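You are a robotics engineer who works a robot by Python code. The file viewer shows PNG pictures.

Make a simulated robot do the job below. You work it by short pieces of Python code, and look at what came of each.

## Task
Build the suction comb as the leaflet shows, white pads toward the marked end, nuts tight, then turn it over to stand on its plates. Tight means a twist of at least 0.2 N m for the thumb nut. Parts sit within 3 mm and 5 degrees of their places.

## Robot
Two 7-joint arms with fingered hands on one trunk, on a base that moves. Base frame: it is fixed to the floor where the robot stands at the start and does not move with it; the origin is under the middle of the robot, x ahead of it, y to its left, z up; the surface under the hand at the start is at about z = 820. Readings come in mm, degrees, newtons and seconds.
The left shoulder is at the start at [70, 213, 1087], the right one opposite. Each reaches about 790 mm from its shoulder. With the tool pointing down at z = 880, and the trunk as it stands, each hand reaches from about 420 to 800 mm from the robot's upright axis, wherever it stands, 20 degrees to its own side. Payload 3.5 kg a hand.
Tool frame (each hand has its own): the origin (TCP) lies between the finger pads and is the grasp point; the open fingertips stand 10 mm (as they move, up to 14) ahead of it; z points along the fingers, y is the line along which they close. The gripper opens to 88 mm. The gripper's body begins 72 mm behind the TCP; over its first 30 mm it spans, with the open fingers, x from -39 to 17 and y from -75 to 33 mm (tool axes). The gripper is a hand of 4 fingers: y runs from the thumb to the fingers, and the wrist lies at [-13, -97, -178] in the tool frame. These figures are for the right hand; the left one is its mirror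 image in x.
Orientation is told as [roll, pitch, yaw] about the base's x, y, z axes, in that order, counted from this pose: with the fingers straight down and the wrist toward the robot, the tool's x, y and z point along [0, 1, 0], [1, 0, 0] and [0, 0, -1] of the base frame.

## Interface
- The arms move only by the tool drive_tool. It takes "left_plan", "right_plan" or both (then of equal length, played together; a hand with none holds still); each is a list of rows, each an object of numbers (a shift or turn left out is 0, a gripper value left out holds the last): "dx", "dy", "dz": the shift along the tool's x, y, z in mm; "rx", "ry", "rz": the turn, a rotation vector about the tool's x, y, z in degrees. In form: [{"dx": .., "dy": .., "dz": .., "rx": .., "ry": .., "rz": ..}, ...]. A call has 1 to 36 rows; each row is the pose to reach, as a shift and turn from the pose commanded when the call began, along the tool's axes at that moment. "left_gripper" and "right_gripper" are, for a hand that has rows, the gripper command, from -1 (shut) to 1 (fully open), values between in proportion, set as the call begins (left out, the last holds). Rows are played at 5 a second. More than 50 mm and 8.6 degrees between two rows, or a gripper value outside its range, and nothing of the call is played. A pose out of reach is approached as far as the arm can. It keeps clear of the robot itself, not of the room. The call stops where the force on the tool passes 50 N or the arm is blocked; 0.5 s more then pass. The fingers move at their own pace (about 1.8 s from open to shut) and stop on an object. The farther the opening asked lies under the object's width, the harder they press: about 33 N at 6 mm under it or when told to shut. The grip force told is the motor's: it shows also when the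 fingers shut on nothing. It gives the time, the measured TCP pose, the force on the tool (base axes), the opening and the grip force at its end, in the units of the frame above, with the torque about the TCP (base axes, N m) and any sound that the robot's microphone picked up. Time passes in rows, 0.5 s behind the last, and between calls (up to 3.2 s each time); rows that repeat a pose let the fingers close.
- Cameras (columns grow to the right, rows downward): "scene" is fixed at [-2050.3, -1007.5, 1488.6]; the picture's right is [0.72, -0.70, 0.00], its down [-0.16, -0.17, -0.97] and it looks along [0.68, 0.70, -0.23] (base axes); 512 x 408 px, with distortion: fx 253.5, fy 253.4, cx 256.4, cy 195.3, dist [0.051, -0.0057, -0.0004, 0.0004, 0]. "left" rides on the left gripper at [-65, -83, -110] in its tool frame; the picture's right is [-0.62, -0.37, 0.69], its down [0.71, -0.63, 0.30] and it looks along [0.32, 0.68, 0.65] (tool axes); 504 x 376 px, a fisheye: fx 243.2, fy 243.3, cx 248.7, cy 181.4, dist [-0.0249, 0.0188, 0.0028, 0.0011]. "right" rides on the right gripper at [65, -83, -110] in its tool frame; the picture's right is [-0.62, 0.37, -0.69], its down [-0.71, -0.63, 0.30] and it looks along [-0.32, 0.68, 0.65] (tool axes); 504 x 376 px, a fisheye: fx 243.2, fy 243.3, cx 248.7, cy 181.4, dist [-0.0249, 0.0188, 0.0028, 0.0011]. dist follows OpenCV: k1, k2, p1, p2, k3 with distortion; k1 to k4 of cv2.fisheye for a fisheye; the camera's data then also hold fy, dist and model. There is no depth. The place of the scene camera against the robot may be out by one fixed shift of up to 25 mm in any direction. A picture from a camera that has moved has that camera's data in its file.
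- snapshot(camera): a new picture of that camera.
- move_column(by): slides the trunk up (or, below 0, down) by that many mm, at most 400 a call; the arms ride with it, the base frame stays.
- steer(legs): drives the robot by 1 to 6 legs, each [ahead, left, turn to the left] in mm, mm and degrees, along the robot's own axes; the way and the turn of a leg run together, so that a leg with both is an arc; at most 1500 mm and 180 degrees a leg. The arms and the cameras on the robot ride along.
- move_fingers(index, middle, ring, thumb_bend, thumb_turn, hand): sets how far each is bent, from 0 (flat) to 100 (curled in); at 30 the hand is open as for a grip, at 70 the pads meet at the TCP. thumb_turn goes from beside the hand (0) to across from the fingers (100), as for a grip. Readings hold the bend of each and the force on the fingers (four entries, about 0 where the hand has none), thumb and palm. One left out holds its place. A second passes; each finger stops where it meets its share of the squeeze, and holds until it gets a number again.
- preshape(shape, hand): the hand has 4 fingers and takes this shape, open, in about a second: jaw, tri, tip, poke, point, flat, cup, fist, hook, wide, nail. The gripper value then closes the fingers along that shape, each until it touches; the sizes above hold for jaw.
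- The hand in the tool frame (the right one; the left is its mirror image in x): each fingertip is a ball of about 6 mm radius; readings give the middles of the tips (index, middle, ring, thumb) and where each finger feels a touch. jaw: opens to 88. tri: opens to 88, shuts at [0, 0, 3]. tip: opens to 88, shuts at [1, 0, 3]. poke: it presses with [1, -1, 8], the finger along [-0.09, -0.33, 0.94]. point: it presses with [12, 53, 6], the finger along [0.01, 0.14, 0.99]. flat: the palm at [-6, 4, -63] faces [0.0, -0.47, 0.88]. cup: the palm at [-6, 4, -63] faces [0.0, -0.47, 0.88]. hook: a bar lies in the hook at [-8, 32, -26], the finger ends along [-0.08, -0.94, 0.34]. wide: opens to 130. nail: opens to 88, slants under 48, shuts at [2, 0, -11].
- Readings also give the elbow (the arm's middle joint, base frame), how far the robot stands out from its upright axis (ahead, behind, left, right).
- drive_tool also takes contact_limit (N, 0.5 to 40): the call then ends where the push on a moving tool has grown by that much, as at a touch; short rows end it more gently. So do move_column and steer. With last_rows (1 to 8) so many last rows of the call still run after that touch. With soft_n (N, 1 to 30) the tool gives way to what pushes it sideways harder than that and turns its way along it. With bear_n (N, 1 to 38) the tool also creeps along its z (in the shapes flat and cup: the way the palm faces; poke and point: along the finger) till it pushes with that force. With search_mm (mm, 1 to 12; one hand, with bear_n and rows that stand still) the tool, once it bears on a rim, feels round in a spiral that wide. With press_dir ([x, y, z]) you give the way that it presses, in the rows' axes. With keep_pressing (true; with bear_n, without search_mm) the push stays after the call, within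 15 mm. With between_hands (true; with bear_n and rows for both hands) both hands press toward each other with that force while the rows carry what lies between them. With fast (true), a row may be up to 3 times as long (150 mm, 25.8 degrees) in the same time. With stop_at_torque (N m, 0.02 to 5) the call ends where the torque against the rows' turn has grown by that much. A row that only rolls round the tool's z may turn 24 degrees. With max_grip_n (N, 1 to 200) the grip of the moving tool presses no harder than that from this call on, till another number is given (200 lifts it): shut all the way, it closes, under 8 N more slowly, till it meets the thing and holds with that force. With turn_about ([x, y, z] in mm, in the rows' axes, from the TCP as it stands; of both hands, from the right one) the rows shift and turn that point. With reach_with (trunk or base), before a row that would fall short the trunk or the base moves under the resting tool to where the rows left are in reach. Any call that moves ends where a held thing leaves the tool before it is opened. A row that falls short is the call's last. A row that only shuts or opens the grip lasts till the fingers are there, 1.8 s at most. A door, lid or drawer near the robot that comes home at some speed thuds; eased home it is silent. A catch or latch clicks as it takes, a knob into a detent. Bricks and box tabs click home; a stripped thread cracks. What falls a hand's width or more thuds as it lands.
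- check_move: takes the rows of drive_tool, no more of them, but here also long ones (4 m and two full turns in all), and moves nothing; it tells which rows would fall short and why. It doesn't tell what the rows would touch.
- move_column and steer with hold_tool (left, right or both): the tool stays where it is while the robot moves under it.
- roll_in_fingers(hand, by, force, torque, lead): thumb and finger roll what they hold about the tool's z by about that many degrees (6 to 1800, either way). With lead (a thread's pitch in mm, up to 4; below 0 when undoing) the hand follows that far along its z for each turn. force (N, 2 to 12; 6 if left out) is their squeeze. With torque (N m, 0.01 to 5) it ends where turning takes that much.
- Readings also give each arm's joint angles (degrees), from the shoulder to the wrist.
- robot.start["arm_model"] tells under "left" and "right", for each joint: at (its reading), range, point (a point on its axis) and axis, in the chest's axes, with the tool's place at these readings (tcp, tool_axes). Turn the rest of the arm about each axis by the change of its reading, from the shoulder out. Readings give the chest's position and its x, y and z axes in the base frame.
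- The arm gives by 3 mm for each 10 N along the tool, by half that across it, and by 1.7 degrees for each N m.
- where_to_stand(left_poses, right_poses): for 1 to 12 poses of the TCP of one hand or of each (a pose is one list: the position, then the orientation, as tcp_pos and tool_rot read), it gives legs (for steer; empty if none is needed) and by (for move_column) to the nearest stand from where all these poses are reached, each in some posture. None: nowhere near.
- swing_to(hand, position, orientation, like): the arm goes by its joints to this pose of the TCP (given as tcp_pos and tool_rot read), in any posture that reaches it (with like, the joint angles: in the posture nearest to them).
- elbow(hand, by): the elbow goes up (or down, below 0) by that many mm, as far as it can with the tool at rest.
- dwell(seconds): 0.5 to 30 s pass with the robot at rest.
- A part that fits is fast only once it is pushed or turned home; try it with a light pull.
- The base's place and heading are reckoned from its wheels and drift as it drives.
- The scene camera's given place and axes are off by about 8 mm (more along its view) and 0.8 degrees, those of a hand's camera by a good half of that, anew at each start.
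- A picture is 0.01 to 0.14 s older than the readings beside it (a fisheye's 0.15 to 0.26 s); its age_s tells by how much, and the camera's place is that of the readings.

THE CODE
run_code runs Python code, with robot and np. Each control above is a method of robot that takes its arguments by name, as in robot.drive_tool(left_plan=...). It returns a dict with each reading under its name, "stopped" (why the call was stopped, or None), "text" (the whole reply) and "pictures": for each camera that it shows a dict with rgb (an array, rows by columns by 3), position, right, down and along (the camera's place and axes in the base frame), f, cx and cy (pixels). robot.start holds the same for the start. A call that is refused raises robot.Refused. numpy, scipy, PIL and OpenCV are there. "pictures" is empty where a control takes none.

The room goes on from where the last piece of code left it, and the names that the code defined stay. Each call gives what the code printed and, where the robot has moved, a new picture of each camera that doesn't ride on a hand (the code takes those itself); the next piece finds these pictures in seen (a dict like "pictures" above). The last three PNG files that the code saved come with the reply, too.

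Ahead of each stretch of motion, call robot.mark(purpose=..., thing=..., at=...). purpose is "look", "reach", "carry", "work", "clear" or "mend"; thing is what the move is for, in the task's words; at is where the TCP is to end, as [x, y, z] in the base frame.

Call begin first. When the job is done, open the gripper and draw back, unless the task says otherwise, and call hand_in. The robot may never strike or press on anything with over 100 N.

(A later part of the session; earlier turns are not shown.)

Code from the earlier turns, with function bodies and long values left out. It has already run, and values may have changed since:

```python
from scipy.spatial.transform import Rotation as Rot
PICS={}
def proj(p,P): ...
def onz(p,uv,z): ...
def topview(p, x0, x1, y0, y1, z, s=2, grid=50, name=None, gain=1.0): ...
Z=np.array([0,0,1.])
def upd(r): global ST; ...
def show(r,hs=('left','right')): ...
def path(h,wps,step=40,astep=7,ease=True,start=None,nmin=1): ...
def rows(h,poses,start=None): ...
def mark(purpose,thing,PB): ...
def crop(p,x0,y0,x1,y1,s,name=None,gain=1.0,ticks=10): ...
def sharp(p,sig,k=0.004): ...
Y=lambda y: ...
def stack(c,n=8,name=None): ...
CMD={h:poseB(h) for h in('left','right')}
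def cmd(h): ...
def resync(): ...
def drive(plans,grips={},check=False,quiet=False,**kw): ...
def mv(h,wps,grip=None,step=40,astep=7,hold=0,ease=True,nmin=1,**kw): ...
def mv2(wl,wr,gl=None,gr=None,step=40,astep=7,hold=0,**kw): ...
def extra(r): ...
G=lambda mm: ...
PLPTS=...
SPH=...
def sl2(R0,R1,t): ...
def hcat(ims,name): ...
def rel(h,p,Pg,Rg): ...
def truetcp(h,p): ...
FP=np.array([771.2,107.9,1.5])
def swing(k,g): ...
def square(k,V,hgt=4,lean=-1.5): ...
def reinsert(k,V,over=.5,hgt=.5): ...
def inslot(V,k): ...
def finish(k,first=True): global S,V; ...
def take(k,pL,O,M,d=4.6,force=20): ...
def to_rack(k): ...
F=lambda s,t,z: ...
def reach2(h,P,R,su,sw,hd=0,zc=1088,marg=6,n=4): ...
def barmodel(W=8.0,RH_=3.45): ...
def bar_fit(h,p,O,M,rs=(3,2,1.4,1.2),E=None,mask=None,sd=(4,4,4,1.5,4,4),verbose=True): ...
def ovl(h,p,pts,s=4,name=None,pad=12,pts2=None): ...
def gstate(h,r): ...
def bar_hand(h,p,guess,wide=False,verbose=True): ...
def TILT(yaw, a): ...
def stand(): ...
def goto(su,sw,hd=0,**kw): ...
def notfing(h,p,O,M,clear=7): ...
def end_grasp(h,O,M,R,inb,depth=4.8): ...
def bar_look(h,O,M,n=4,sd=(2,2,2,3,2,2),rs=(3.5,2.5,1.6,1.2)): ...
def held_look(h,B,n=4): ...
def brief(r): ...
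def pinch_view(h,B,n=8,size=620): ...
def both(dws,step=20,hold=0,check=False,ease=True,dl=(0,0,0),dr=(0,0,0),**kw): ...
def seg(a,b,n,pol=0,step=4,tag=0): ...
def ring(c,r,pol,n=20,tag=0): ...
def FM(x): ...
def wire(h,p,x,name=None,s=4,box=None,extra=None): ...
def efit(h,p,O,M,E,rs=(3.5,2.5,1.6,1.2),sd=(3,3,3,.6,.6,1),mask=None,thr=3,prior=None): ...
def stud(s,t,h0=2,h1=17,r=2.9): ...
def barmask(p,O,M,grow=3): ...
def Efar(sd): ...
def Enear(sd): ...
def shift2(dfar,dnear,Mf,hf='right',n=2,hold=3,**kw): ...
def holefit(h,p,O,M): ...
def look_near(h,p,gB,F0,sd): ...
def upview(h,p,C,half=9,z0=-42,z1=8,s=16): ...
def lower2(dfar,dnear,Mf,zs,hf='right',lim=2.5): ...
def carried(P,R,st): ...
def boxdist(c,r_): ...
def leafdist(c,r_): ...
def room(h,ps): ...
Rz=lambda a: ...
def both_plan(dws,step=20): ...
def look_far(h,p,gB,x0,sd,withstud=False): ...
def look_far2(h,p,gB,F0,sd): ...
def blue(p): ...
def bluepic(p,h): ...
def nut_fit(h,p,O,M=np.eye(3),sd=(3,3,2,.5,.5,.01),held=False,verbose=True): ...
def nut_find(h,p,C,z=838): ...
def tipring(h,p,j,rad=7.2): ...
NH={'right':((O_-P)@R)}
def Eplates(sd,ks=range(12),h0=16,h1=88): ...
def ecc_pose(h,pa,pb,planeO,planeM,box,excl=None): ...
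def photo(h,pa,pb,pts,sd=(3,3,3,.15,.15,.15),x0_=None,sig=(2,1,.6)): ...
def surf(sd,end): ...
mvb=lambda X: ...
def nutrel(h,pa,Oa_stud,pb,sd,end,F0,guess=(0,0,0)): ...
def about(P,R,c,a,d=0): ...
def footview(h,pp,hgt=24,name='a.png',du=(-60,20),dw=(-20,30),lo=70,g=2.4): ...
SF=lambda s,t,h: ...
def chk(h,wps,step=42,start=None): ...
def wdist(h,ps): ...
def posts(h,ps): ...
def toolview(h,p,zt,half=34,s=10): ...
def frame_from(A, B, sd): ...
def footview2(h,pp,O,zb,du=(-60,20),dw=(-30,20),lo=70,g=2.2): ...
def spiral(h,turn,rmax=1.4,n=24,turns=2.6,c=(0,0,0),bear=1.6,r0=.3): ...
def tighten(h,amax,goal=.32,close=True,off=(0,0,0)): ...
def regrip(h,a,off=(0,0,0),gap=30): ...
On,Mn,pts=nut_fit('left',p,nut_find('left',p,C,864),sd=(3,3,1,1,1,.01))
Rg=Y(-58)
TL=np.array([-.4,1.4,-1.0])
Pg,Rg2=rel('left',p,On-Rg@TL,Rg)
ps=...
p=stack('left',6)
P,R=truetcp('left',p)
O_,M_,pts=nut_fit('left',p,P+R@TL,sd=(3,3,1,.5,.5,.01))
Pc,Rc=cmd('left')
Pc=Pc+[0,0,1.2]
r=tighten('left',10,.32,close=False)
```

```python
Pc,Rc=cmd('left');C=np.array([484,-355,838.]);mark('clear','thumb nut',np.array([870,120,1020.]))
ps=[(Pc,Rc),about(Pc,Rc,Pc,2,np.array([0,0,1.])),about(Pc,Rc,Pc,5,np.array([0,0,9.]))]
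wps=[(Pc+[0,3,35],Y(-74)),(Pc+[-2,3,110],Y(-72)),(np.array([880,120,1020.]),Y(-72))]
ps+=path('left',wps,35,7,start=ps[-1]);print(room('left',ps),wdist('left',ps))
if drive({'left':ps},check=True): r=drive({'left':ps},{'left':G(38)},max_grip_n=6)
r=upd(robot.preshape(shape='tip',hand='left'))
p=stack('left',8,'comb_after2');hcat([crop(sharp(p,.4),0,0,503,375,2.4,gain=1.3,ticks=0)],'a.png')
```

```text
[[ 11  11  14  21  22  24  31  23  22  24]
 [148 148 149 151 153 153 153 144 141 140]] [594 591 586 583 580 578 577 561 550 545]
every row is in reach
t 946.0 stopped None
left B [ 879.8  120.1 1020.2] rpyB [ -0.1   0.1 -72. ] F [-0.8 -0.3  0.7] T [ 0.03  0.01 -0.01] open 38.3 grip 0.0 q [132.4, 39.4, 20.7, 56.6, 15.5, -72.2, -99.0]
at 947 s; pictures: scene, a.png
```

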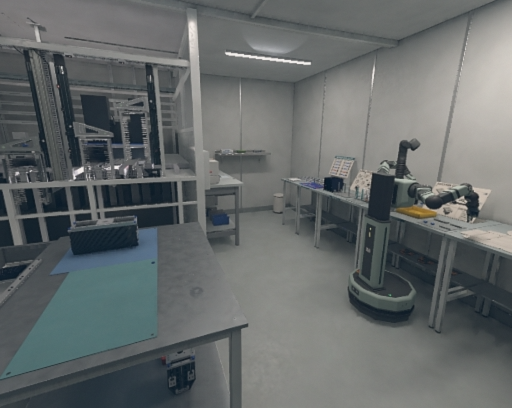

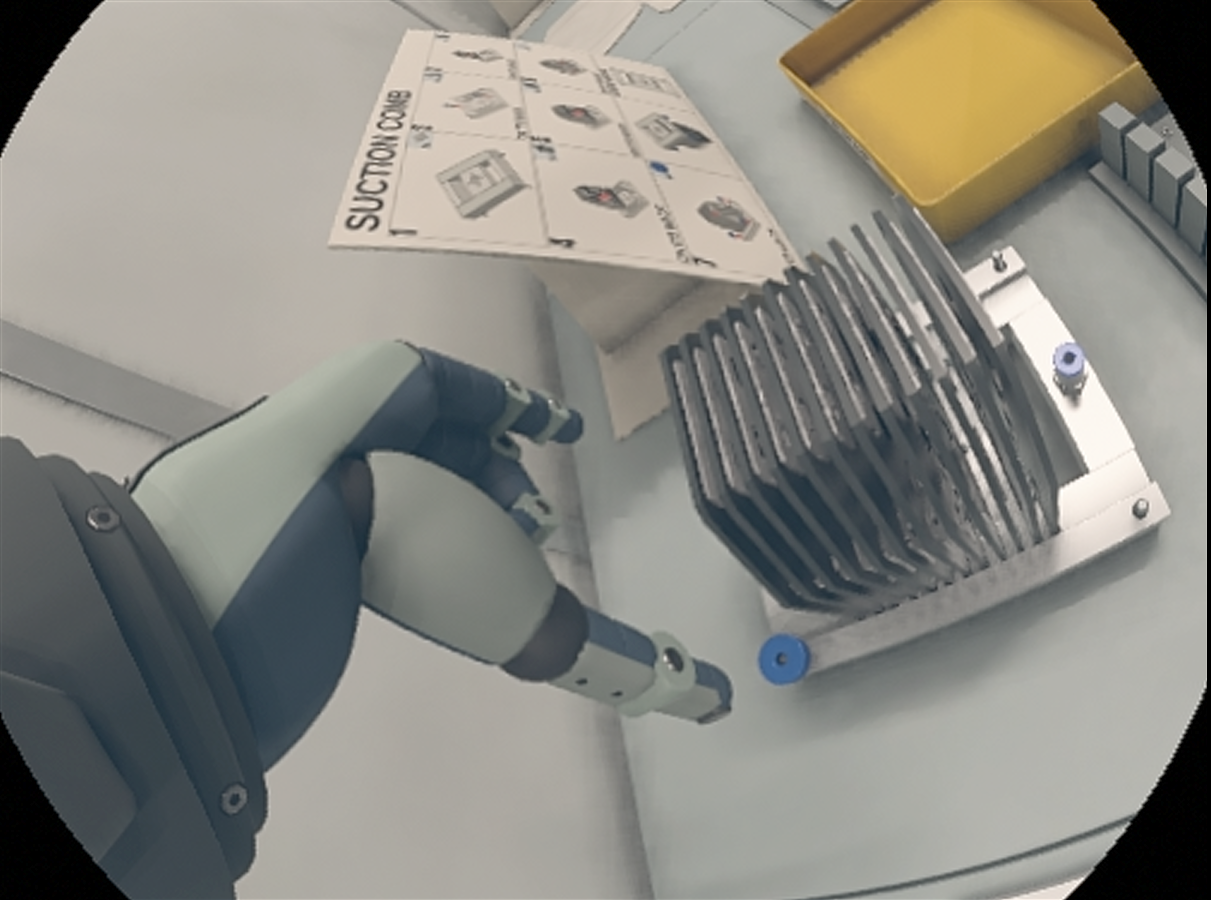

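```python
k=2.4
nl=onz(p,np.array([1141,510])/k,850);nr=onz(p,np.array([999,266])/k,850);fl=onz(p,np.array([781,659])/k,864);ft=onz(p,np.array([1069,358])/k,869)
print(nl,nr,fl,ft,np.linalg.norm(nl-nr),np.linalg.norm((nl-fl)[:2]))
hd=np.degrees(np.arctan2(*(fl-nl)[[1,0]]));print(hd,np.degrees(np.arctan2(*(nl-nr)[[1,0]]))-90,(fl+nr)/2)
x1=np.array([*((fl+nr)/2)[:2],hd,841.5])
hcat([topview(sharp(p,.4),700,940,-40,180,981,4,20,gain=1.5)],'a.png')
hcat([topview(sharp(PICS['combE'],.4),500,860,-320,40,865,2,40),topview(sharp(p,.4),500,860,-320,40,865,2,40)],'b.png')
print(PLPTS.min(0),PLPTS.max(0));print(SPH)
```

```text
[731.46863122 152.62625797 850.        ] [724.5023978    8.52426495 850.        ] [915.39706465 141.37561101 864.        ] [728.47426661  80.96712036 869.        ] 144.27027691351222 184.27220539307243
-3.5003420215703027 -2.7676597390329647 [819.94973123  74.94993798 857.        ]
[-71.   0.   0.] [ 71.   0. 152.]
[[   0.    0.    0.   14.]
 [ -10.   25.  -15.   22.]
 [ -10.   30.  -45.   28.]
 [   0.  -25.  -30.   16.]
 [ -10.  -20.  -85.   42.]
 [ -12.  -60. -125.   42.]
 [ -13.  -97. -178.   48.]
 [  70.  -93. -120.   26.]
 [  35.  -75. -120.   16.]]
at 947 s; pictures: a.png, b.png
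```

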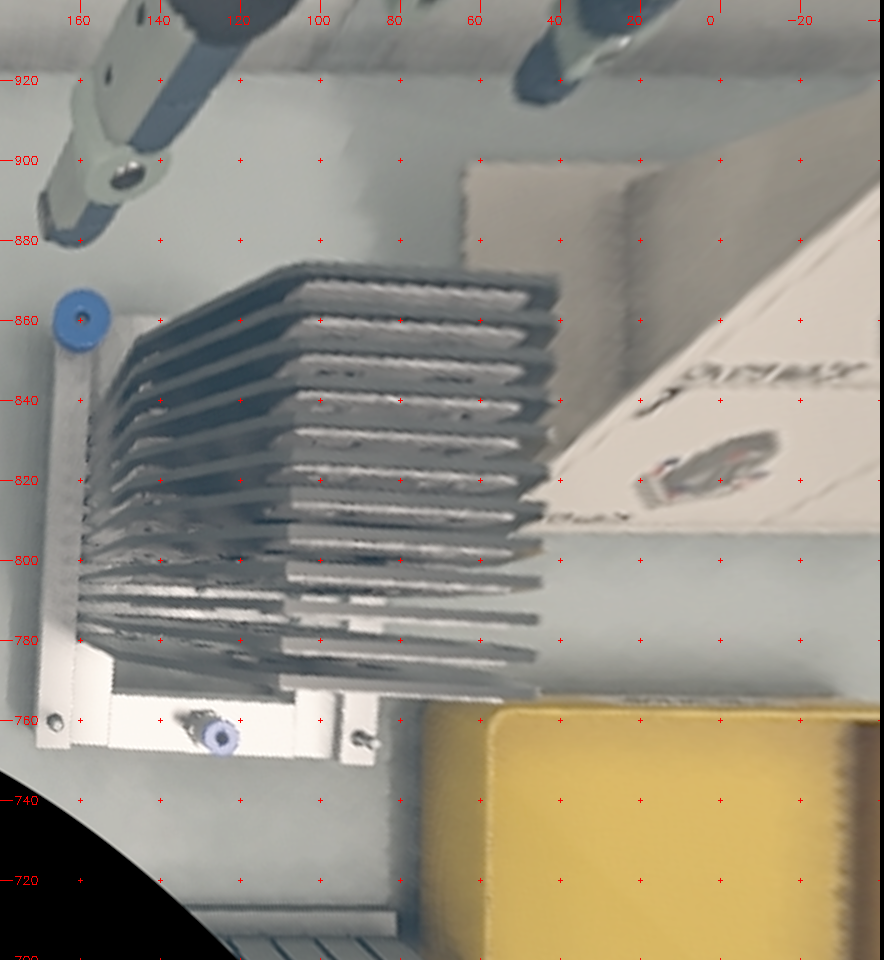

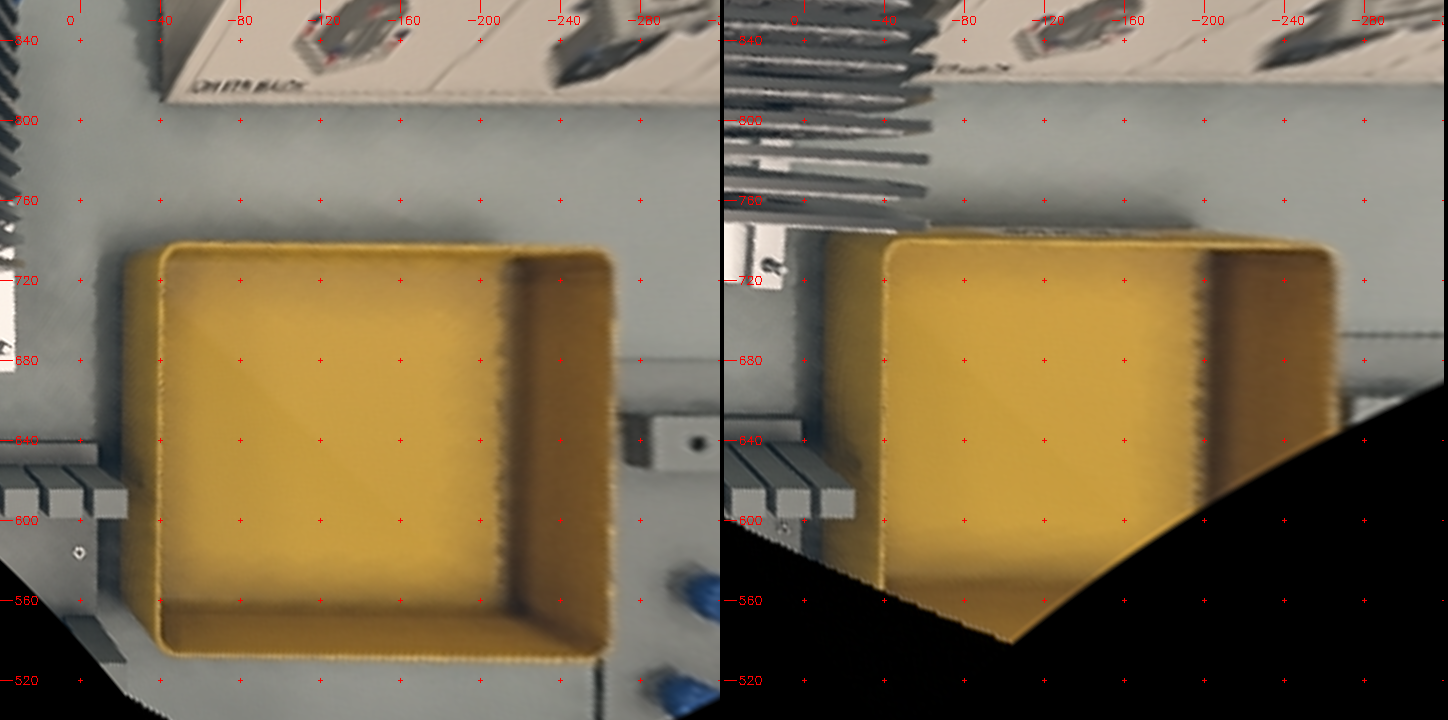

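```python
FP[:]=[818.0,74.5,-3.2]
C=np.array([485,-355,838.]);Rg=Y(-103);mark('reach','thumb nut',C)
wps=[(np.array([740,-40,1025.]),Y(-80)),(np.array([570,-270,935.]),Rg),(C+[6,12,52],Rg),(C+[0,0,30],Rg)]
ps=path('left',wps,45,7,start=CMD['left']);print(room('left',ps),wdist('left',ps),chk('left',wps+[(C+[-4,-3,-3],Rg)],45))
if drive({'left':ps},check=True):
    r=drive({'left':ps+[ps[-1]]*3},{'left':G(37)},max_grip_n=6)
    p=stack('left',8,'nut3_hover');On=nut_find('left',p,C);On,Mn,pts=nut_fit('left',p,On,sd=(3,3,2,.5,.5,.01));ovl('left',p,pts,8,'b.png',30)
```

```text
[[ 24  25  26  39  62  91 119 136 162 182 210 238 265 292 319 331 332]
 [130 118 114 121 138 158 173 188 203 219 234 249 265 281 298 301 298]] [527 494 461 431 401 375 354 335 320 310 305 305 306 304 309 317 322] every row is in reach
every row is in reach
t 951.1 stopped None
left B [ 482.1 -353.5  867.8] rpyB [  -0.2    0.  -103. ] F [-0.1 -0.1  0.3] T [0.01 0.02 0.01] open 37.1 grip 0.0 q [127.6, -8.5, 61.0, 126.5, 10.6, 8.6, -56.3]
   > left_mean force: [-0.02, -0.21, -0.37]
nut [ 484.3 -354.6  836.7] tilt [ 0.2 -0.1] {0: (24, -0.22), 1: (26, 0.05), 2: (19, 0.09)}
at 951 s; pictures: scene, b.png
```

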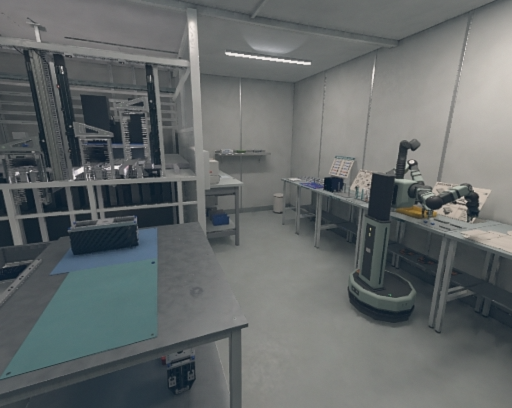

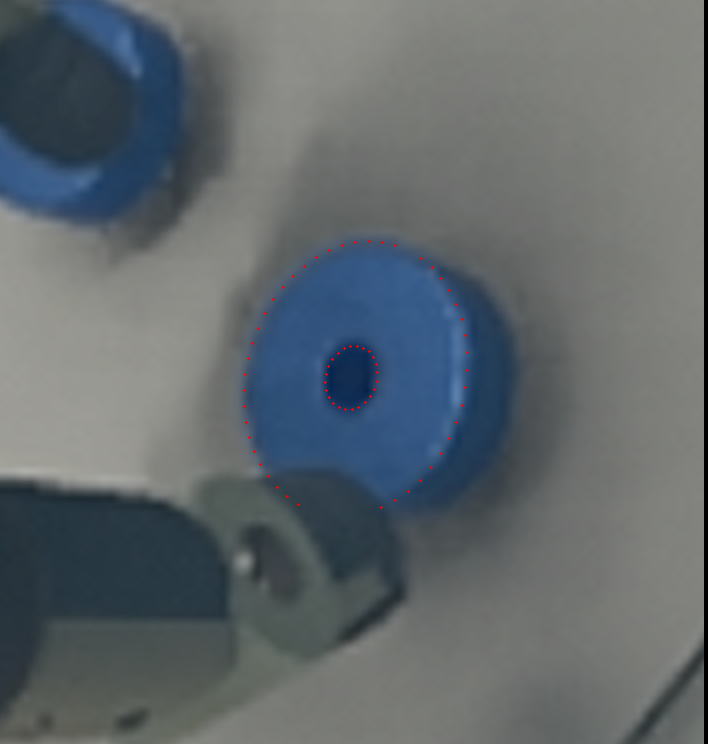

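```python
TL=np.array([-.8,.4,-.5]);Pg,Rg2=rel('left',p,On-Rg@TL,Rg)
r=mv('left',[(Pg+[0,0,14],Rg2),(Pg,Rg2)],step=11,hold=3,contact_limit=5)
p=stack('left',6)
P,R=truetcp('left',p);O_,M_,pts=nut_fit('left',p,P+R@TL,sd=(3,3,1,.5,.5,.01));t_=(O_-P)@R;print('in tool',t_.round(1))
if np.abs(t_-TL).max()<3:
    Pc,Rc=cmd('left');Pc=Pc+Rc@((t_-TL)*.8)
    r=drive({'left':[(Pc,Rc)]*6},{'left':G(14)},max_grip_n=6,quiet=True);gstate('left',r)
    p=stack('left',6)
    P,R=truetcp('left',p);O_,M_,pts=nut_fit('left',p,P+R@TL,held=True,sd=(3,3,.5,3,3,.01));print('in tool',((O_-P)@R).round(1),(R.T@M_[:,2]).round(3));NH['left']=(O_-P)@R
hcat([toolview('left',PICS['nut2_over'],3),toolview('left',p,3)],'a.png')
```

```text
t 953.2 stopped None
left B [ 486.2 -355.4  836. ] rpyB [   0.3    0.1 -103.4] F [ 0.2 -0.3 -0.7] T [ 0.03 -0.01  0.01] open 37.1 grip 0.0 q [122.9, -11.1, 56.9, 124.6, 8.9, 12.1, -60.6]
nut [ 484.7 -354.5  836.6] tilt [0.1 0.1] {0: (24, -0.32), 1: (28, 0.04), 2: (16, 0.03)}
in tool [-1.7  0.6  0.1]
None 5.7 [4.3, 0.0, 0.0, 0.0, 4.6, 0.1] touch [[-0.8, 11.9, 3.2], None, None, [1.7, -12.6, 2.2]] tips [[0.0, 16.0, 3.1], [6.9, -1.4, -49.0], [20.9, -4.4, -54.1], [-0.3, -16.8, 2.2]] [-0.08, -0.03, -0.14] [0.01 0.01 0.01] 955.0
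nut [ 485.5 -354.2  836.9] tilt [ 0.5 -0.8] {0: (24, -0.11), 1: (10, 0.15), 2: (8, -0.09)}
in tool [-0.6 -0.6 -0.5] [ 0.013  0.012 -1.   ]
at 955 s; pictures: scene, a.png
```

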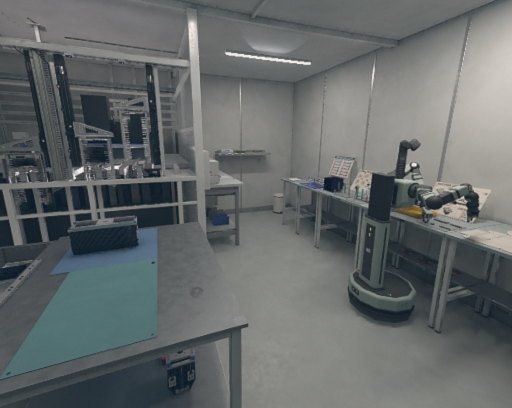

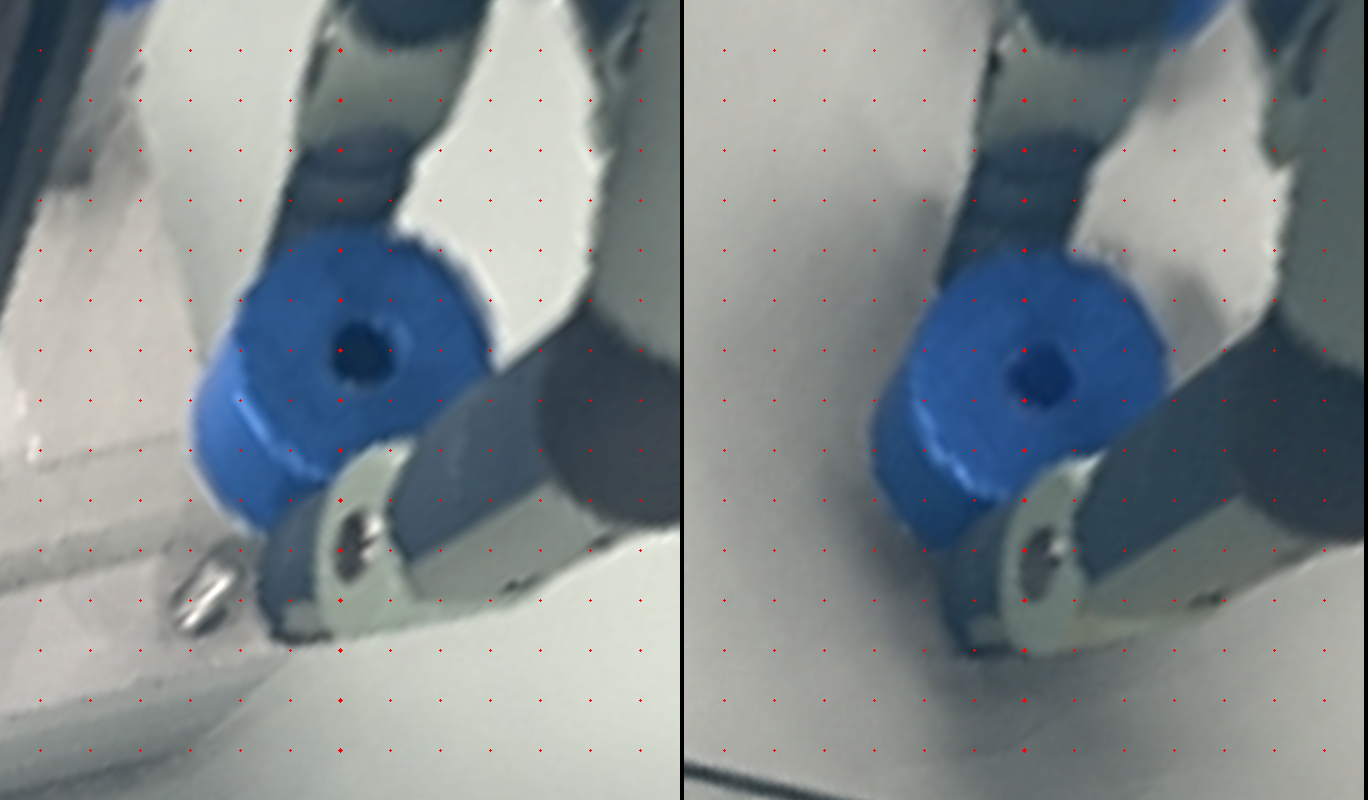

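```python
Pc,Rc=cmd('left');mark('carry','thumb nut',np.array([735,151,875.]))
ps=[(Pc+[0,0,6],Rc)]+path('left',[(Pc+[2,0,25],Rc),(Pc+[45,15,90],Y(-95))],30,7,start=CMD['left'])
if drive({'left':ps},check=True): r=drive({'left':ps},quiet=True);gstate('left',r)
r=goto(262,-50,18);show(r);gstate('left',r)
pl=stack('left',6,'standS_l');pr=stack('right',6,'standS_r');hcat([crop(sharp(pl,.4),0,0,503,375,1.5,gain=1.3,ticks=0),crop(sharp(pr,.6),0,0,503,375,1.5,gain=1.3,ticks=0)],'a.png')
```

```text
every row is in reach
None 6.2 [4.9, 0.0, 0.0, 0.0, 4.8, 0.0] touch [[-1.5, 11.9, 3.0], None, None, [1.8, -11.9, 1.6]] tips [[0.0, 16.0, 3.1], [6.9, -1.4, -49.0], [20.6, -3.8, -54.2], [-0.3, -16.8, 2.2]] None [-0.    0.01  0.  ] 957.4
leg [ -0.8 142.4  23.3] -> [259.3 -53.6] 18.0 None [ 261.7  -55.8 1098.5] 959.4
t 959.4 stopped None
left B [551.1 -87.6 926.2] rpyB [  0.1   0.1 -71.8] F [-0.7  0.4 -0.2] T [-0.01 -0.02  0.  ] open 22.4 grip 5.9 q [135.0, 1.8, 62.9, 126.9, 13.8, 0.1, -50.4]
right B [ 616.  -404.7  944.3] rpyB [ 0.  -0.1 36. ] F [ 0.2  0.1 -0.3] T [-0.01 -0.01 -0.02] open 36.0 grip 0.1 q [95.7, 132.1, 111.0, 132.6, 73.6, -23.5, -98.3]
None 5.9 [4.8, 0.0, 0.0, 0.0, 4.6, 0.1] touch [[-0.2, 11.9, 3.1], None, None, [-0.5, -11.7, 1.5]] tips [[0.0, 16.0, 3.1], [6.9, -1.4, -49.0], [20.6, -3.8, -54.2], [-0.7, -17.0, 1.2]] None [-0.01 -0.02  0.  ] 959.4
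at 959 s; pictures: scene, a.png
```

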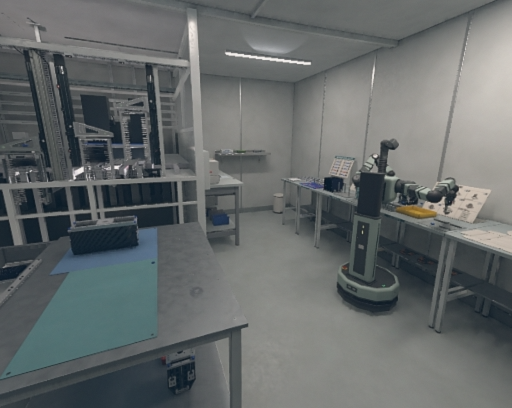

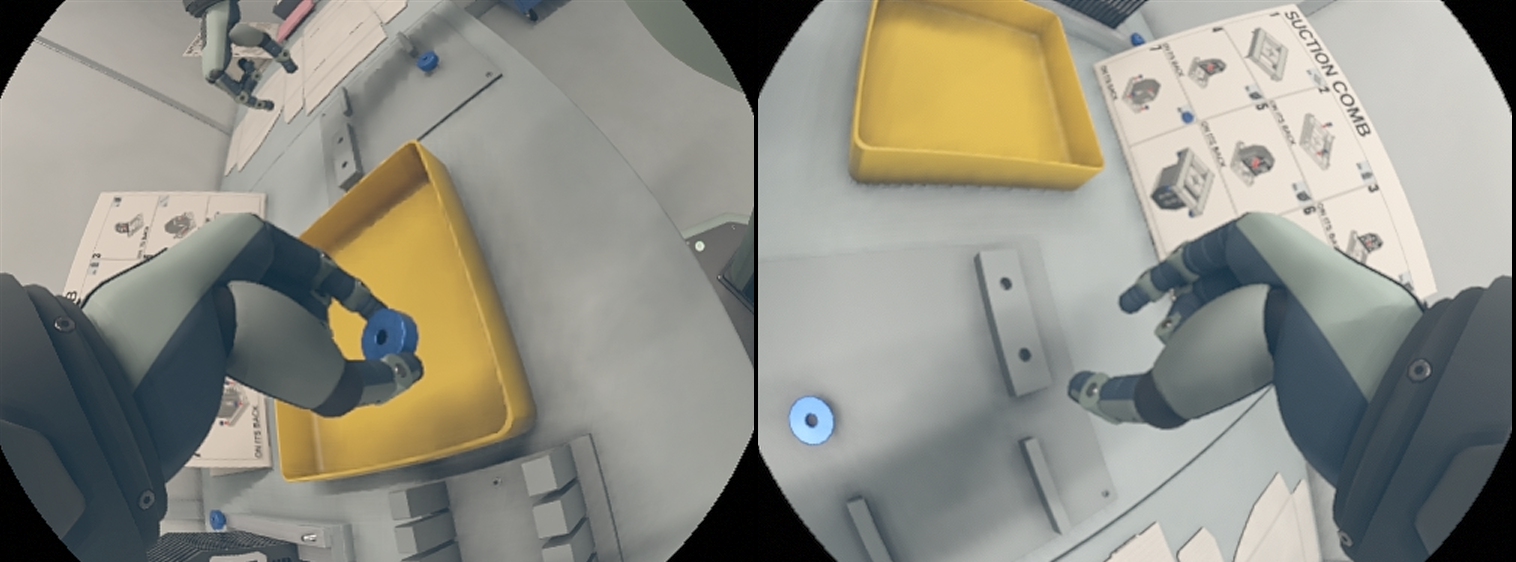

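```python
pr=PICS['standS_r'];C4=onz(pr,np.array([(811-758)/1.5,420/1.5]),838);print(C4)
SN=F(-90,73,859.8)+[2.5,0,0];SR=F(-90,-73,859.8)+[2.5,0,0];print(SN,SR)
wl=[(np.array([620,40,930.]),Y(-35)),(np.array([690,140,920.]),Y(22)),(SN+[-6,3,42],Y(33)),(SN+[0,0,33],Y(33))]
print(chk('left',wl+[(SN+[0,0,2],Y(50)),(SN+[0,0,2],Y(18))]));ps=path('left',wl,40,7,start=CMD['left']);print(room('left',ps)[0],wdist('left',ps))
for yw in(50,60,70,80,95):
    wr=[(C4+[10,-5,60],Y(yw)),(C4+[0,0,-2],Y(yw))];print(yw,chk('right',wr),wdist('right',wr))
```

```text
[ 488.2128645 -410.763717   838.       ]
[734.71530109 152.41011123 859.8       ] [726.56536136   6.63775966 859.8       ]
every row is in reach
[183 163 140 118  98  82  74  66  58  51  45  39  35  35  23  17  12] [312 305 299 296 295 295 296 298 301 306 312 319 328 339 365 385 392]
50 right hand would fall short: row 4, 5, 6, 7 (row 4: joint 2, 5 at its end (1 is at the shoulder); short by 30.0 mm and 3.0 degrees; another posture of the arm reaches the last pose; with reach_with th [266 272]
60 right hand would fall short: row 4, 5, 6, 7 (row 4: joint 2, 5 at its end (1 is at the shoulder); short by 8.0 mm and 1.0 degrees; another posture of the arm reaches the last pose; with reach_with the [277 282]
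70 right hand would fall short: row 7, 8 (row 7: joint 2, 5 at its end (1 is at the shoulder); short by 5.0 mm and 0.0 degrees; another posture of the arm reaches the last pose; with reach_with the robot [286 290]
80 every row is in reach [294 297]
95 every row is in reach [302 304]
at 959 s; pictures: scene
```

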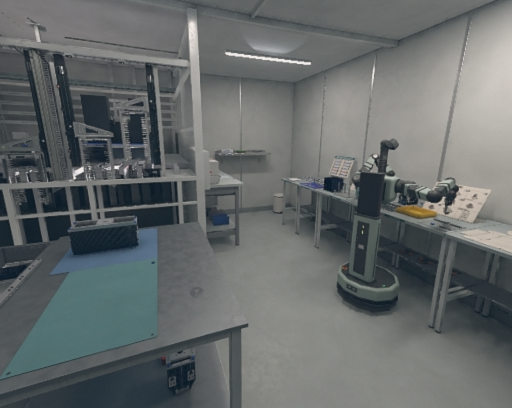

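```python
YN=88;Rg=Y(YN);wr=[(C4+[40,0,85],Y(70)),(C4+[6,0,50],Rg),(C4+[0,0,30],Rg)]
w2=[(C4+[0,0,-2],Rg),(C4+[20,0,60],Rg),(np.array([640,-330,935.]),Y(60)),(np.array([700,-150,935.]),Y(10)),(np.array([712,-20,925.]),Y(-35)),(SR+[0,0,33],Y(-42)),(SR+[0,0,2],Y(-28)),(SR+[0,0,2],Y(-54))]
print(robot.check_move(right_plan=rows('right',wr+w2,CMD['right']))['text'][:250]);ps=path('right',w2[1:6],40,7,start=w2[0]);print(room('right',ps),wdist('right',ps))
mark('carry','thumb nut',SN+[0,0,14])
if mv2(wl,wr,check=True): r=mv2(wl,wr,None,G(37),hold=3);gstate('left',r)
p=stack('left',8,'nut3_over')
P,R=truetcp('left',p);O_,M_,pts=nut_fit('left',p,P+R@NH['left'],held=True,sd=(3,3,.3,3,3,.01));print('in tool',((O_-P)@R).round(1),(R.T@M_[:,2]).round(3))
hcat([crop(sharp(p,.45),130,0,503,376,2.6,gain=1.3,ticks=20)],'a.png')
im,r_=upview('left',p,O_,half=16,z0=-58,s=14);hcat([im],'b.png');print(r_)
```

```text
right hand would fall short: row 7, 8, 9, 10, 11 (row 7: joint 4 at its end (1 is at the shoulder); short by 132.0 mm and 34.0 degrees; another posture of the arm reaches the last pose; with reach_with the robot looks for a place from which the rows 
[[444 437 406 374 343 315 291 267 244 221 198 176 153 135 119 104  90  75  59  43  20  13]
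 [278 286 264 238 213 188 177 168 160 152 145 137 130 127 125 124 124 123 123 121 109 104]] [299 298 291 284 280 278 261 242 226 215 209 210 218 228 240 258 278 302 328 356 382 394]
every row is in reach
t 963.5 stopped None
left B [733.7 151.9 892.3] rpyB [ 0.  -0.2 32.9] F [0.3 0.  0.3] T [-0.03  0.01 -0.03] open 21.1 grip 6.2 q [132.7, -4.9, 41.6, 106.1, 49.5, 3.4, 28.1]
right B [ 489.1 -412.3  867.3] rpyB [ 0.1 -0.1 87.9] F [0.  0.2 0. ] T [-0.04 -0.01  0.01] open 36.0 grip 0.0 q [72.5, 140.8, 94.6, 129.0, 68.4, -42.7, -166.8]
   > left_touch: [[-1.0, 12.0, 3.0], -, -, [0.5, -11.3, 2.2]]
None 6.2 [4.3, 0.0, 0.0, 0.1, 4.4, 0.0] touch [[-1.0, 12.0, 3.0], None, None, [0.5, -11.3, 2.2]] tips [[0.0, 16.0, 3.1], [6.9, -1.4, -49.0], [20.6, -3.8, -54.2], [-0.2, -16.9, 1.8]] [0.25, -0.24, 0.17] [-0.03  0.01 -0.03] 963.5
nut [733.4 150.  892.9] tilt [0.1 0.5] {0: (24, -0.2), 1: (10, 0.13), 2: (3, -0.22)}
in tool [-1.  -0.9 -0.6] [ 0.005  0.013 -1.   ]
[ 0.94104457 -0.3382826   0.        ]
at 964 s; pictures: scene, a.png, b.png
```

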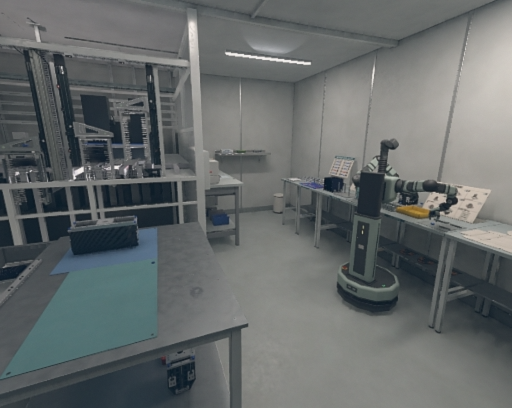

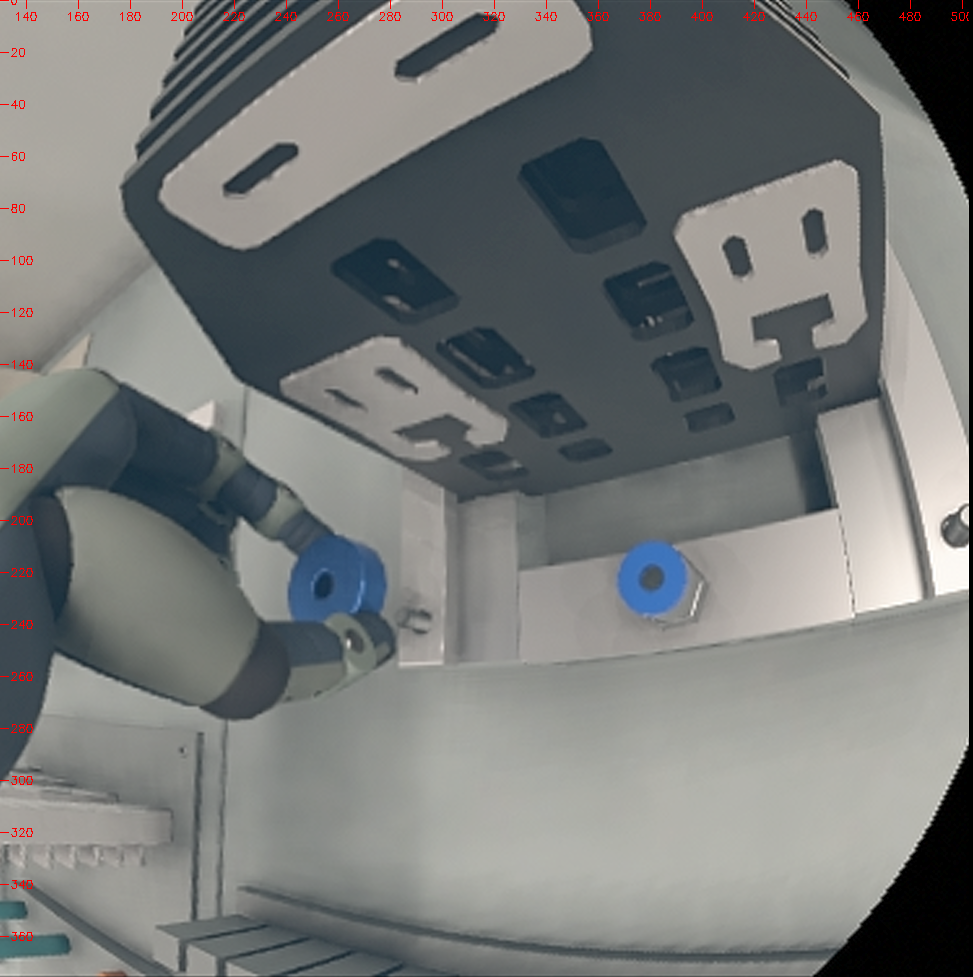

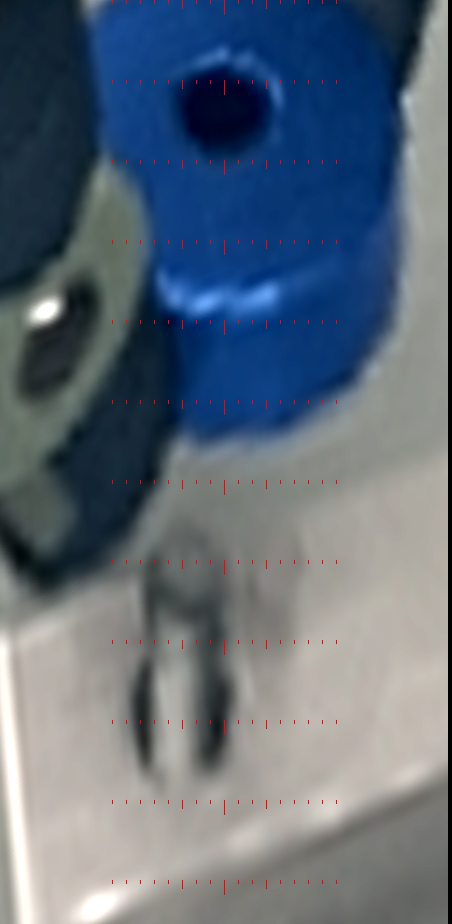

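```python
def stud_from_up(p,O,x,zapp,ztip):
    v=O-p['position'];v[2]=0;v/=np.linalg.norm(v);r_=np.array([v[1],-v[0],0]);X=O+x*r_+zapp*Z;return onz(p,proj(p,X[None])[0],ztip)
A=stud_from_up(p,O_,-2.95,-32.7,860.0);print(A,A-O_);pA3=p;SB3=A-[0,0,10.3]
Qz=Rot.from_euler('z',-3.2,degrees=True).as_matrix();F3=(A-Qz@[-90,73,18.3],Qz)
Pc,Rc=cmd('left');d=(A-O_)*[1,1,0]
ps=[(Pc+d+[0,0,-z],Rc) for z in(3,8,12,14,15,16,17,18,19,20.5,22,24,25)]
r=drive({'left':ps},contact_limit=2.2);gstate('left',r)
p2=stack('left',8)
def surfN(sd):
    Q=[]
    for s_ in np.arange(-108,-76,.8):
        for t_ in np.arange(-40,84,.8):
            if not(abs(t_)<24) and not(t_>58 and s_>-99): Q.append((s_,t_*sd,0 if t_<64 else 8))
    for t_ in np.arange(-55,55,.9):
        for h_ in np.arange(5,100,.9): Q.append((-54.2,t_*sd,h_))
    return np.array(Q)
_surf=surf
def surf(sd,end): return surfN(sd) if end<0 else _surf(sd,end)
d=nutrel('left',pA3,SB3,p2,1,-1,F3)
```

```text
[730.63564042 151.12190149 860.        ] [ -2.72888529   1.14145999 -32.89753291]
t 966.9 stopped stopped in row 13 (left hand): the force on the tool changed by as much as was asked; the commanded pose now lies on the row's line, as far along as the tool got
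left B [732.7 152.5 867.7] rpyB [ 0.  -0.3 32.9] F [-1.3 -1.7  0.4] T [0.01 0.02 0.01] open 19.7 grip 6.2 q [129.1, -5.2, 41.0, 106.1, 49.9, 6.9, 28.9]
   > left_touch: [[-1.5, 10.7, 1.7], -, -, [-0.1, -12.7, 1.5]]
stopped in row 13 (left hand): the force on the tool changed by as much as was asked; the commanded pose now lies on the row's line, as far along as the tool got 6.2 [3.1, 0.1, 0.0, 0.0, 5.2, 0.0] touch [[-1.5, 10.7, 1.7], None, None, [-0.1, -12.7, 1.5]] tips [[-0.7, 12.0, 2.1], [6.9, -1.4, -49.0], [20.6, -3.8, -54.2], [0.4, -14.7, 1.7]] None [0.01 0.02 0.01] 966.9
shift [ 2.07 -0.24 -2.04  0.12 -0.03 -0.1 ] nut - stud base [-0.29 -1.12 19.74] tilt [-0.2 -0.4] in tool [-1.  -1.1 -0.6]
at 967 s; pictures: scene
```

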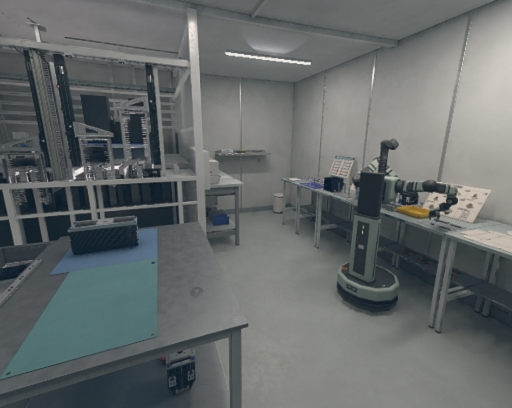

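```python
Pc,Rc=cmd('left');mark('work','thumb nut',Pc-[0,0,5]);dd=Rc@np.array([0,-.5,0])
r=drive({'left':[about(Pc,Rc,Pc,a,dd) for a in(1,3,5,7,7,7,7)]},bear_n=2.2,quiet=True);gstate('left',r)
p3=stack('left',8);d=nutrel('left',pA3,SB3,p3,1,-1,F3,guess=(2,0,-2))
```

```text
None 5.9 [4.7, 0.0, 0.1, 0.0, 3.9, 0.0] touch [[-1.1, 11.7, 2.7], None, None, [1.2, -11.8, 2.3]] tips [[-0.8, 12.7, 2.2], [6.9, -1.4, -49.0], [20.6, -3.8, -54.2], [0.6, -13.8, 2.1]] [0.73, -1.17, 1.74] [ 0.03 -0.03 -0.02] 968.5
shift [ 1.42 -0.86 -1.16  0.15  0.11 -0.05] nut - stud base [-0.28 -0.6  19.23] tilt [-1.6  0.2] in tool [-0.8 -0.3 -0.6]
at 969 s; pictures: scene
```

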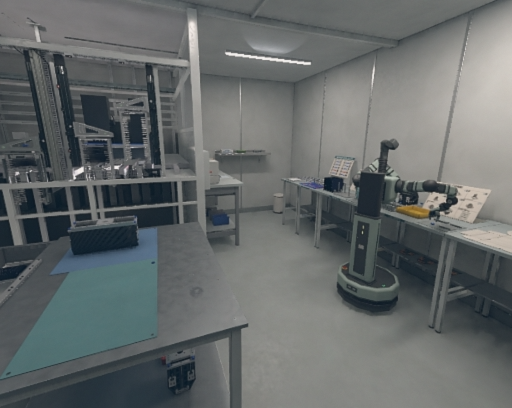

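```python
r=upd(robot.roll_in_fingers(hand='left',by=1080,force=7,lead=1.0));resync();show(r,('left',));extra(r);gstate('left',r)
p4=stack('left',8);d=nutrel('left',pA3,SB3,p4,1,-1,F3,guess=(1.5,-.5,-1.5))
hcat([crop(sharp(p4,.4),200,170,330,285,6,gain=1.3,ticks=20)],'a.png')
```

```text
t 1027.8 stopped None
left B [732.3 151.2 862.9] rpyB [-0.2  0.1 40. ] F [-0.1 -1.3  0.3] T [-0.02  0.    0.02] open 22.1 grip 0.0 q [127.8, -7.8, 41.7, 103.4, 53.9, 3.5, 35.7]
   > left_touch: [-, -, -, [7.0, -11.6, 1.5]]
   > fingers rolled: 1046.0
   > strokes: 30
None 0.0 [0.2, 0.0, 0.0, 0.0, 0.3, 0.0] touch [None, None, None, [7.0, -11.6, 1.5]] tips [[-8.5, 16.3, 3.5], [6.6, -3.4, -42.9], [20.7, -4.2, -49.7], [9.4, -17.4, 1.6]] None [-0.02  0.    0.02] 1027.8
shift [ 1.16 -1.71 -0.74  0.15  0.08 -0.01] nut - stud base [-0.17  0.14 15.15] tilt [-0.7  1.3] in tool [-0.4  0.4 -0.7]
at 1028 s; pictures: scene, a.png
```

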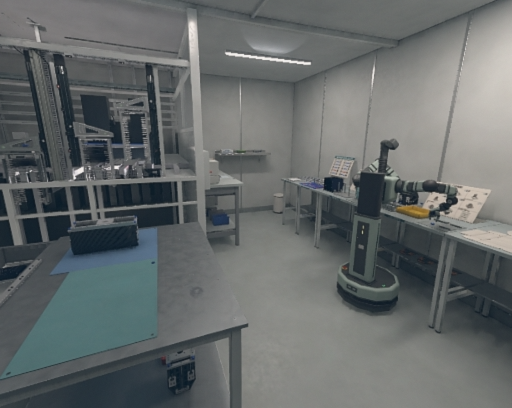

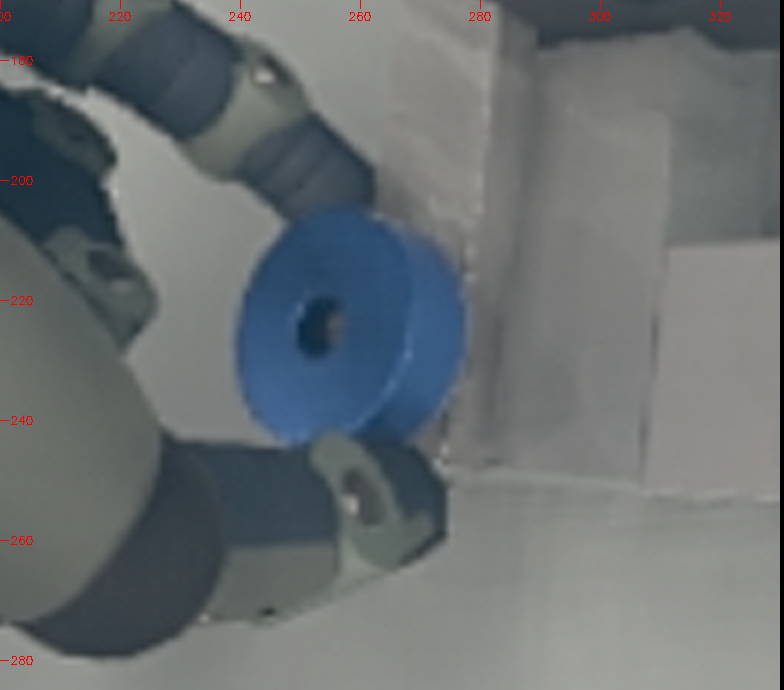

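```python
r=upd(robot.roll_in_fingers(hand='left',by=380,force=9,lead=1.0));resync();show(r,('left',));extra(r);gstate('left',r)
p4=stack('left',8);d=nutrel('left',pA3,SB3,p4,1,-1,F3,guess=(1.5,-.5,-1.5))
hcat([crop(sharp(p4,.4),200,170,330,285,6,gain=1.3,ticks=20)],'a.png')
```

```text
t 1065.5 stopped None
left B [727.9 145.6 863.5] rpyB [  0.2   0.2 -75.9] F [-0.7  1.   0.1] T [ 0.03 -0.04  0.01] open 31.7 grip 0.1 q [122.9, 8.1, 17.0, 87.3, -22.7, -35.5, -77.6]
   > left_mean force: [-2.4, -0.19, -0.04]
   > left_touch: [-, -, -, [4.0, -18.9, 3.2]]
   > fingers rolled: 380.0
   > strokes: 10
None 0.1 [0.0, 0.0, 0.1, 0.0, 0.4, 0.0] touch [None, None, None, [4.0, -18.9, 3.2]] tips [[0.1, 21.8, 4.6], [7.7, -3.8, -39.6], [20.8, -6.0, -47.3], [0.3, -22.7, 3.2]] [-2.4, -0.19, -0.04] [ 0.03 -0.04  0.01] 1065.5
shift [-0.79  5.89 -9.65 -8.15 -3.73  3.13] nut - stud base [-2.2  -3.79 34.47] tilt [  3.5 -15.5] in tool [-1.3 -0.4 -0.5]
at 1066 s; pictures: scene, a.png
```

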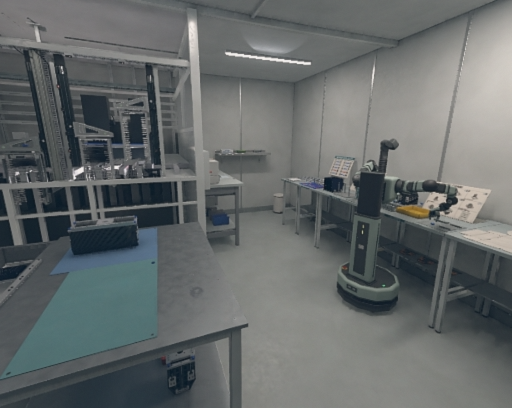

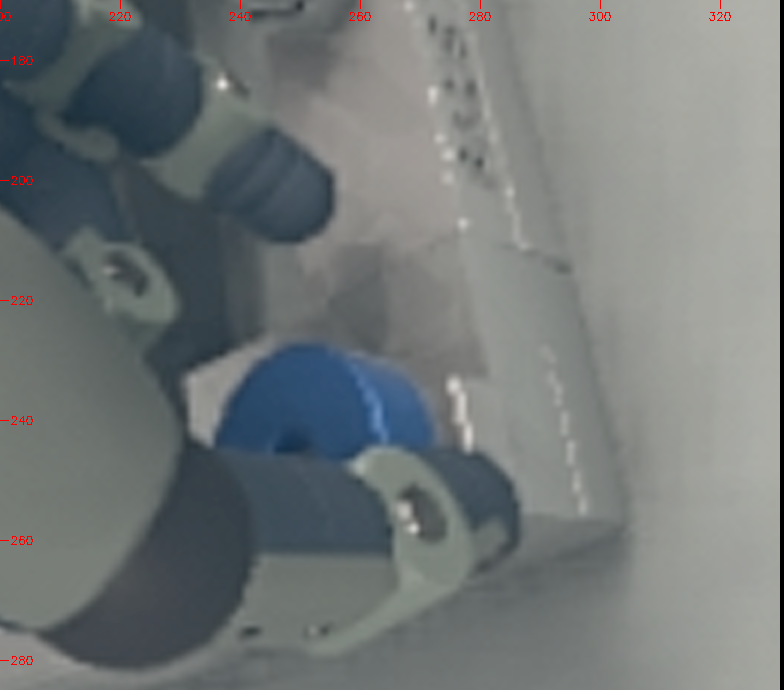

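```python
print(r['text'][:900]);print(r['text'][-300:])
p=stack('left',8,'after_roll3');hcat([crop(sharp(p,.4),0,0,503,375,2.4,gain=1.3,ticks=0)],'a.png')
pr=stack('right',8,'nut4_hover');hcat([crop(sharp(pr,.6),0,0,503,375,2.4,gain=1.2,ticks=0)],'b.png')
```

```text
time_s: 1065.5
left_tcp_pos: [728.7, -141.5, 863.5]
left_tool_rot: [0.2, 0.2, -98.2]
left_wrist_force: [-0.3, 1.2, 0.1]
left_mean force: [-2.4, -0.19, -0.04]
left_torque: [0.01, -0.05, 0.01]
left_opening: 31.7
left_finger_force: 0.1
left_shape: tip
left_bend: [55.0, 94.0, 95.0, 55.0, 100.0]
left_finger forces: [0.0, 0.0, 0.1, 0.0, 0.4, 0.0]
left_fingertips: [[0.1, 21.8, 4.6], [7.7, -3.8, -39.6], [20.8, -6.0, -47.3], [0.3, -22.7, 3.2]]
left_touch: [-, -, -, [4.0, -18.9, 3.2]]
left_joint angles: [122.9, 8.1, 17.0, 87.3, -22.7, -35.5, -77.6]
left_elbow: [568.3, 71.9, 1234.6]
right_tcp_pos: [296.4, -567.0, 867.4]
right_tool_rot: [0.1, -0.1, 65.6]
right_wrist_force: [-0.8, -0.1, -0.8]
right_mean force: [-0.04, -0.07, 0.26]
right_torque: [0.0, 0.02, -0.05]
right_opening: 36.0
right_finger_force: 0.2
right_shape: tip
right_bend: [53.0, 93.0, 95.0, 53.0, 100.0]
right_finger forces: [0.0, 0.0, 0.
62.7]
trunk travel left (down, up): [-662.0, 178.0]
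robot x, y, heading: [219.6, -147.9, -4.3]
stands out: [572.0, 265.0, 306.0, 561.0]
chest position: [221.0, -151.5, 1098.4]
chest axes: [[0.9972, -0.0743, -0.0017], [0.0743, 0.9972, 0.0011], [0.0017, -0.0013, 1.0]]
fingers rolled: 380.0
strokes: 10
at 1066 s; pictures: a.png, b.png
```

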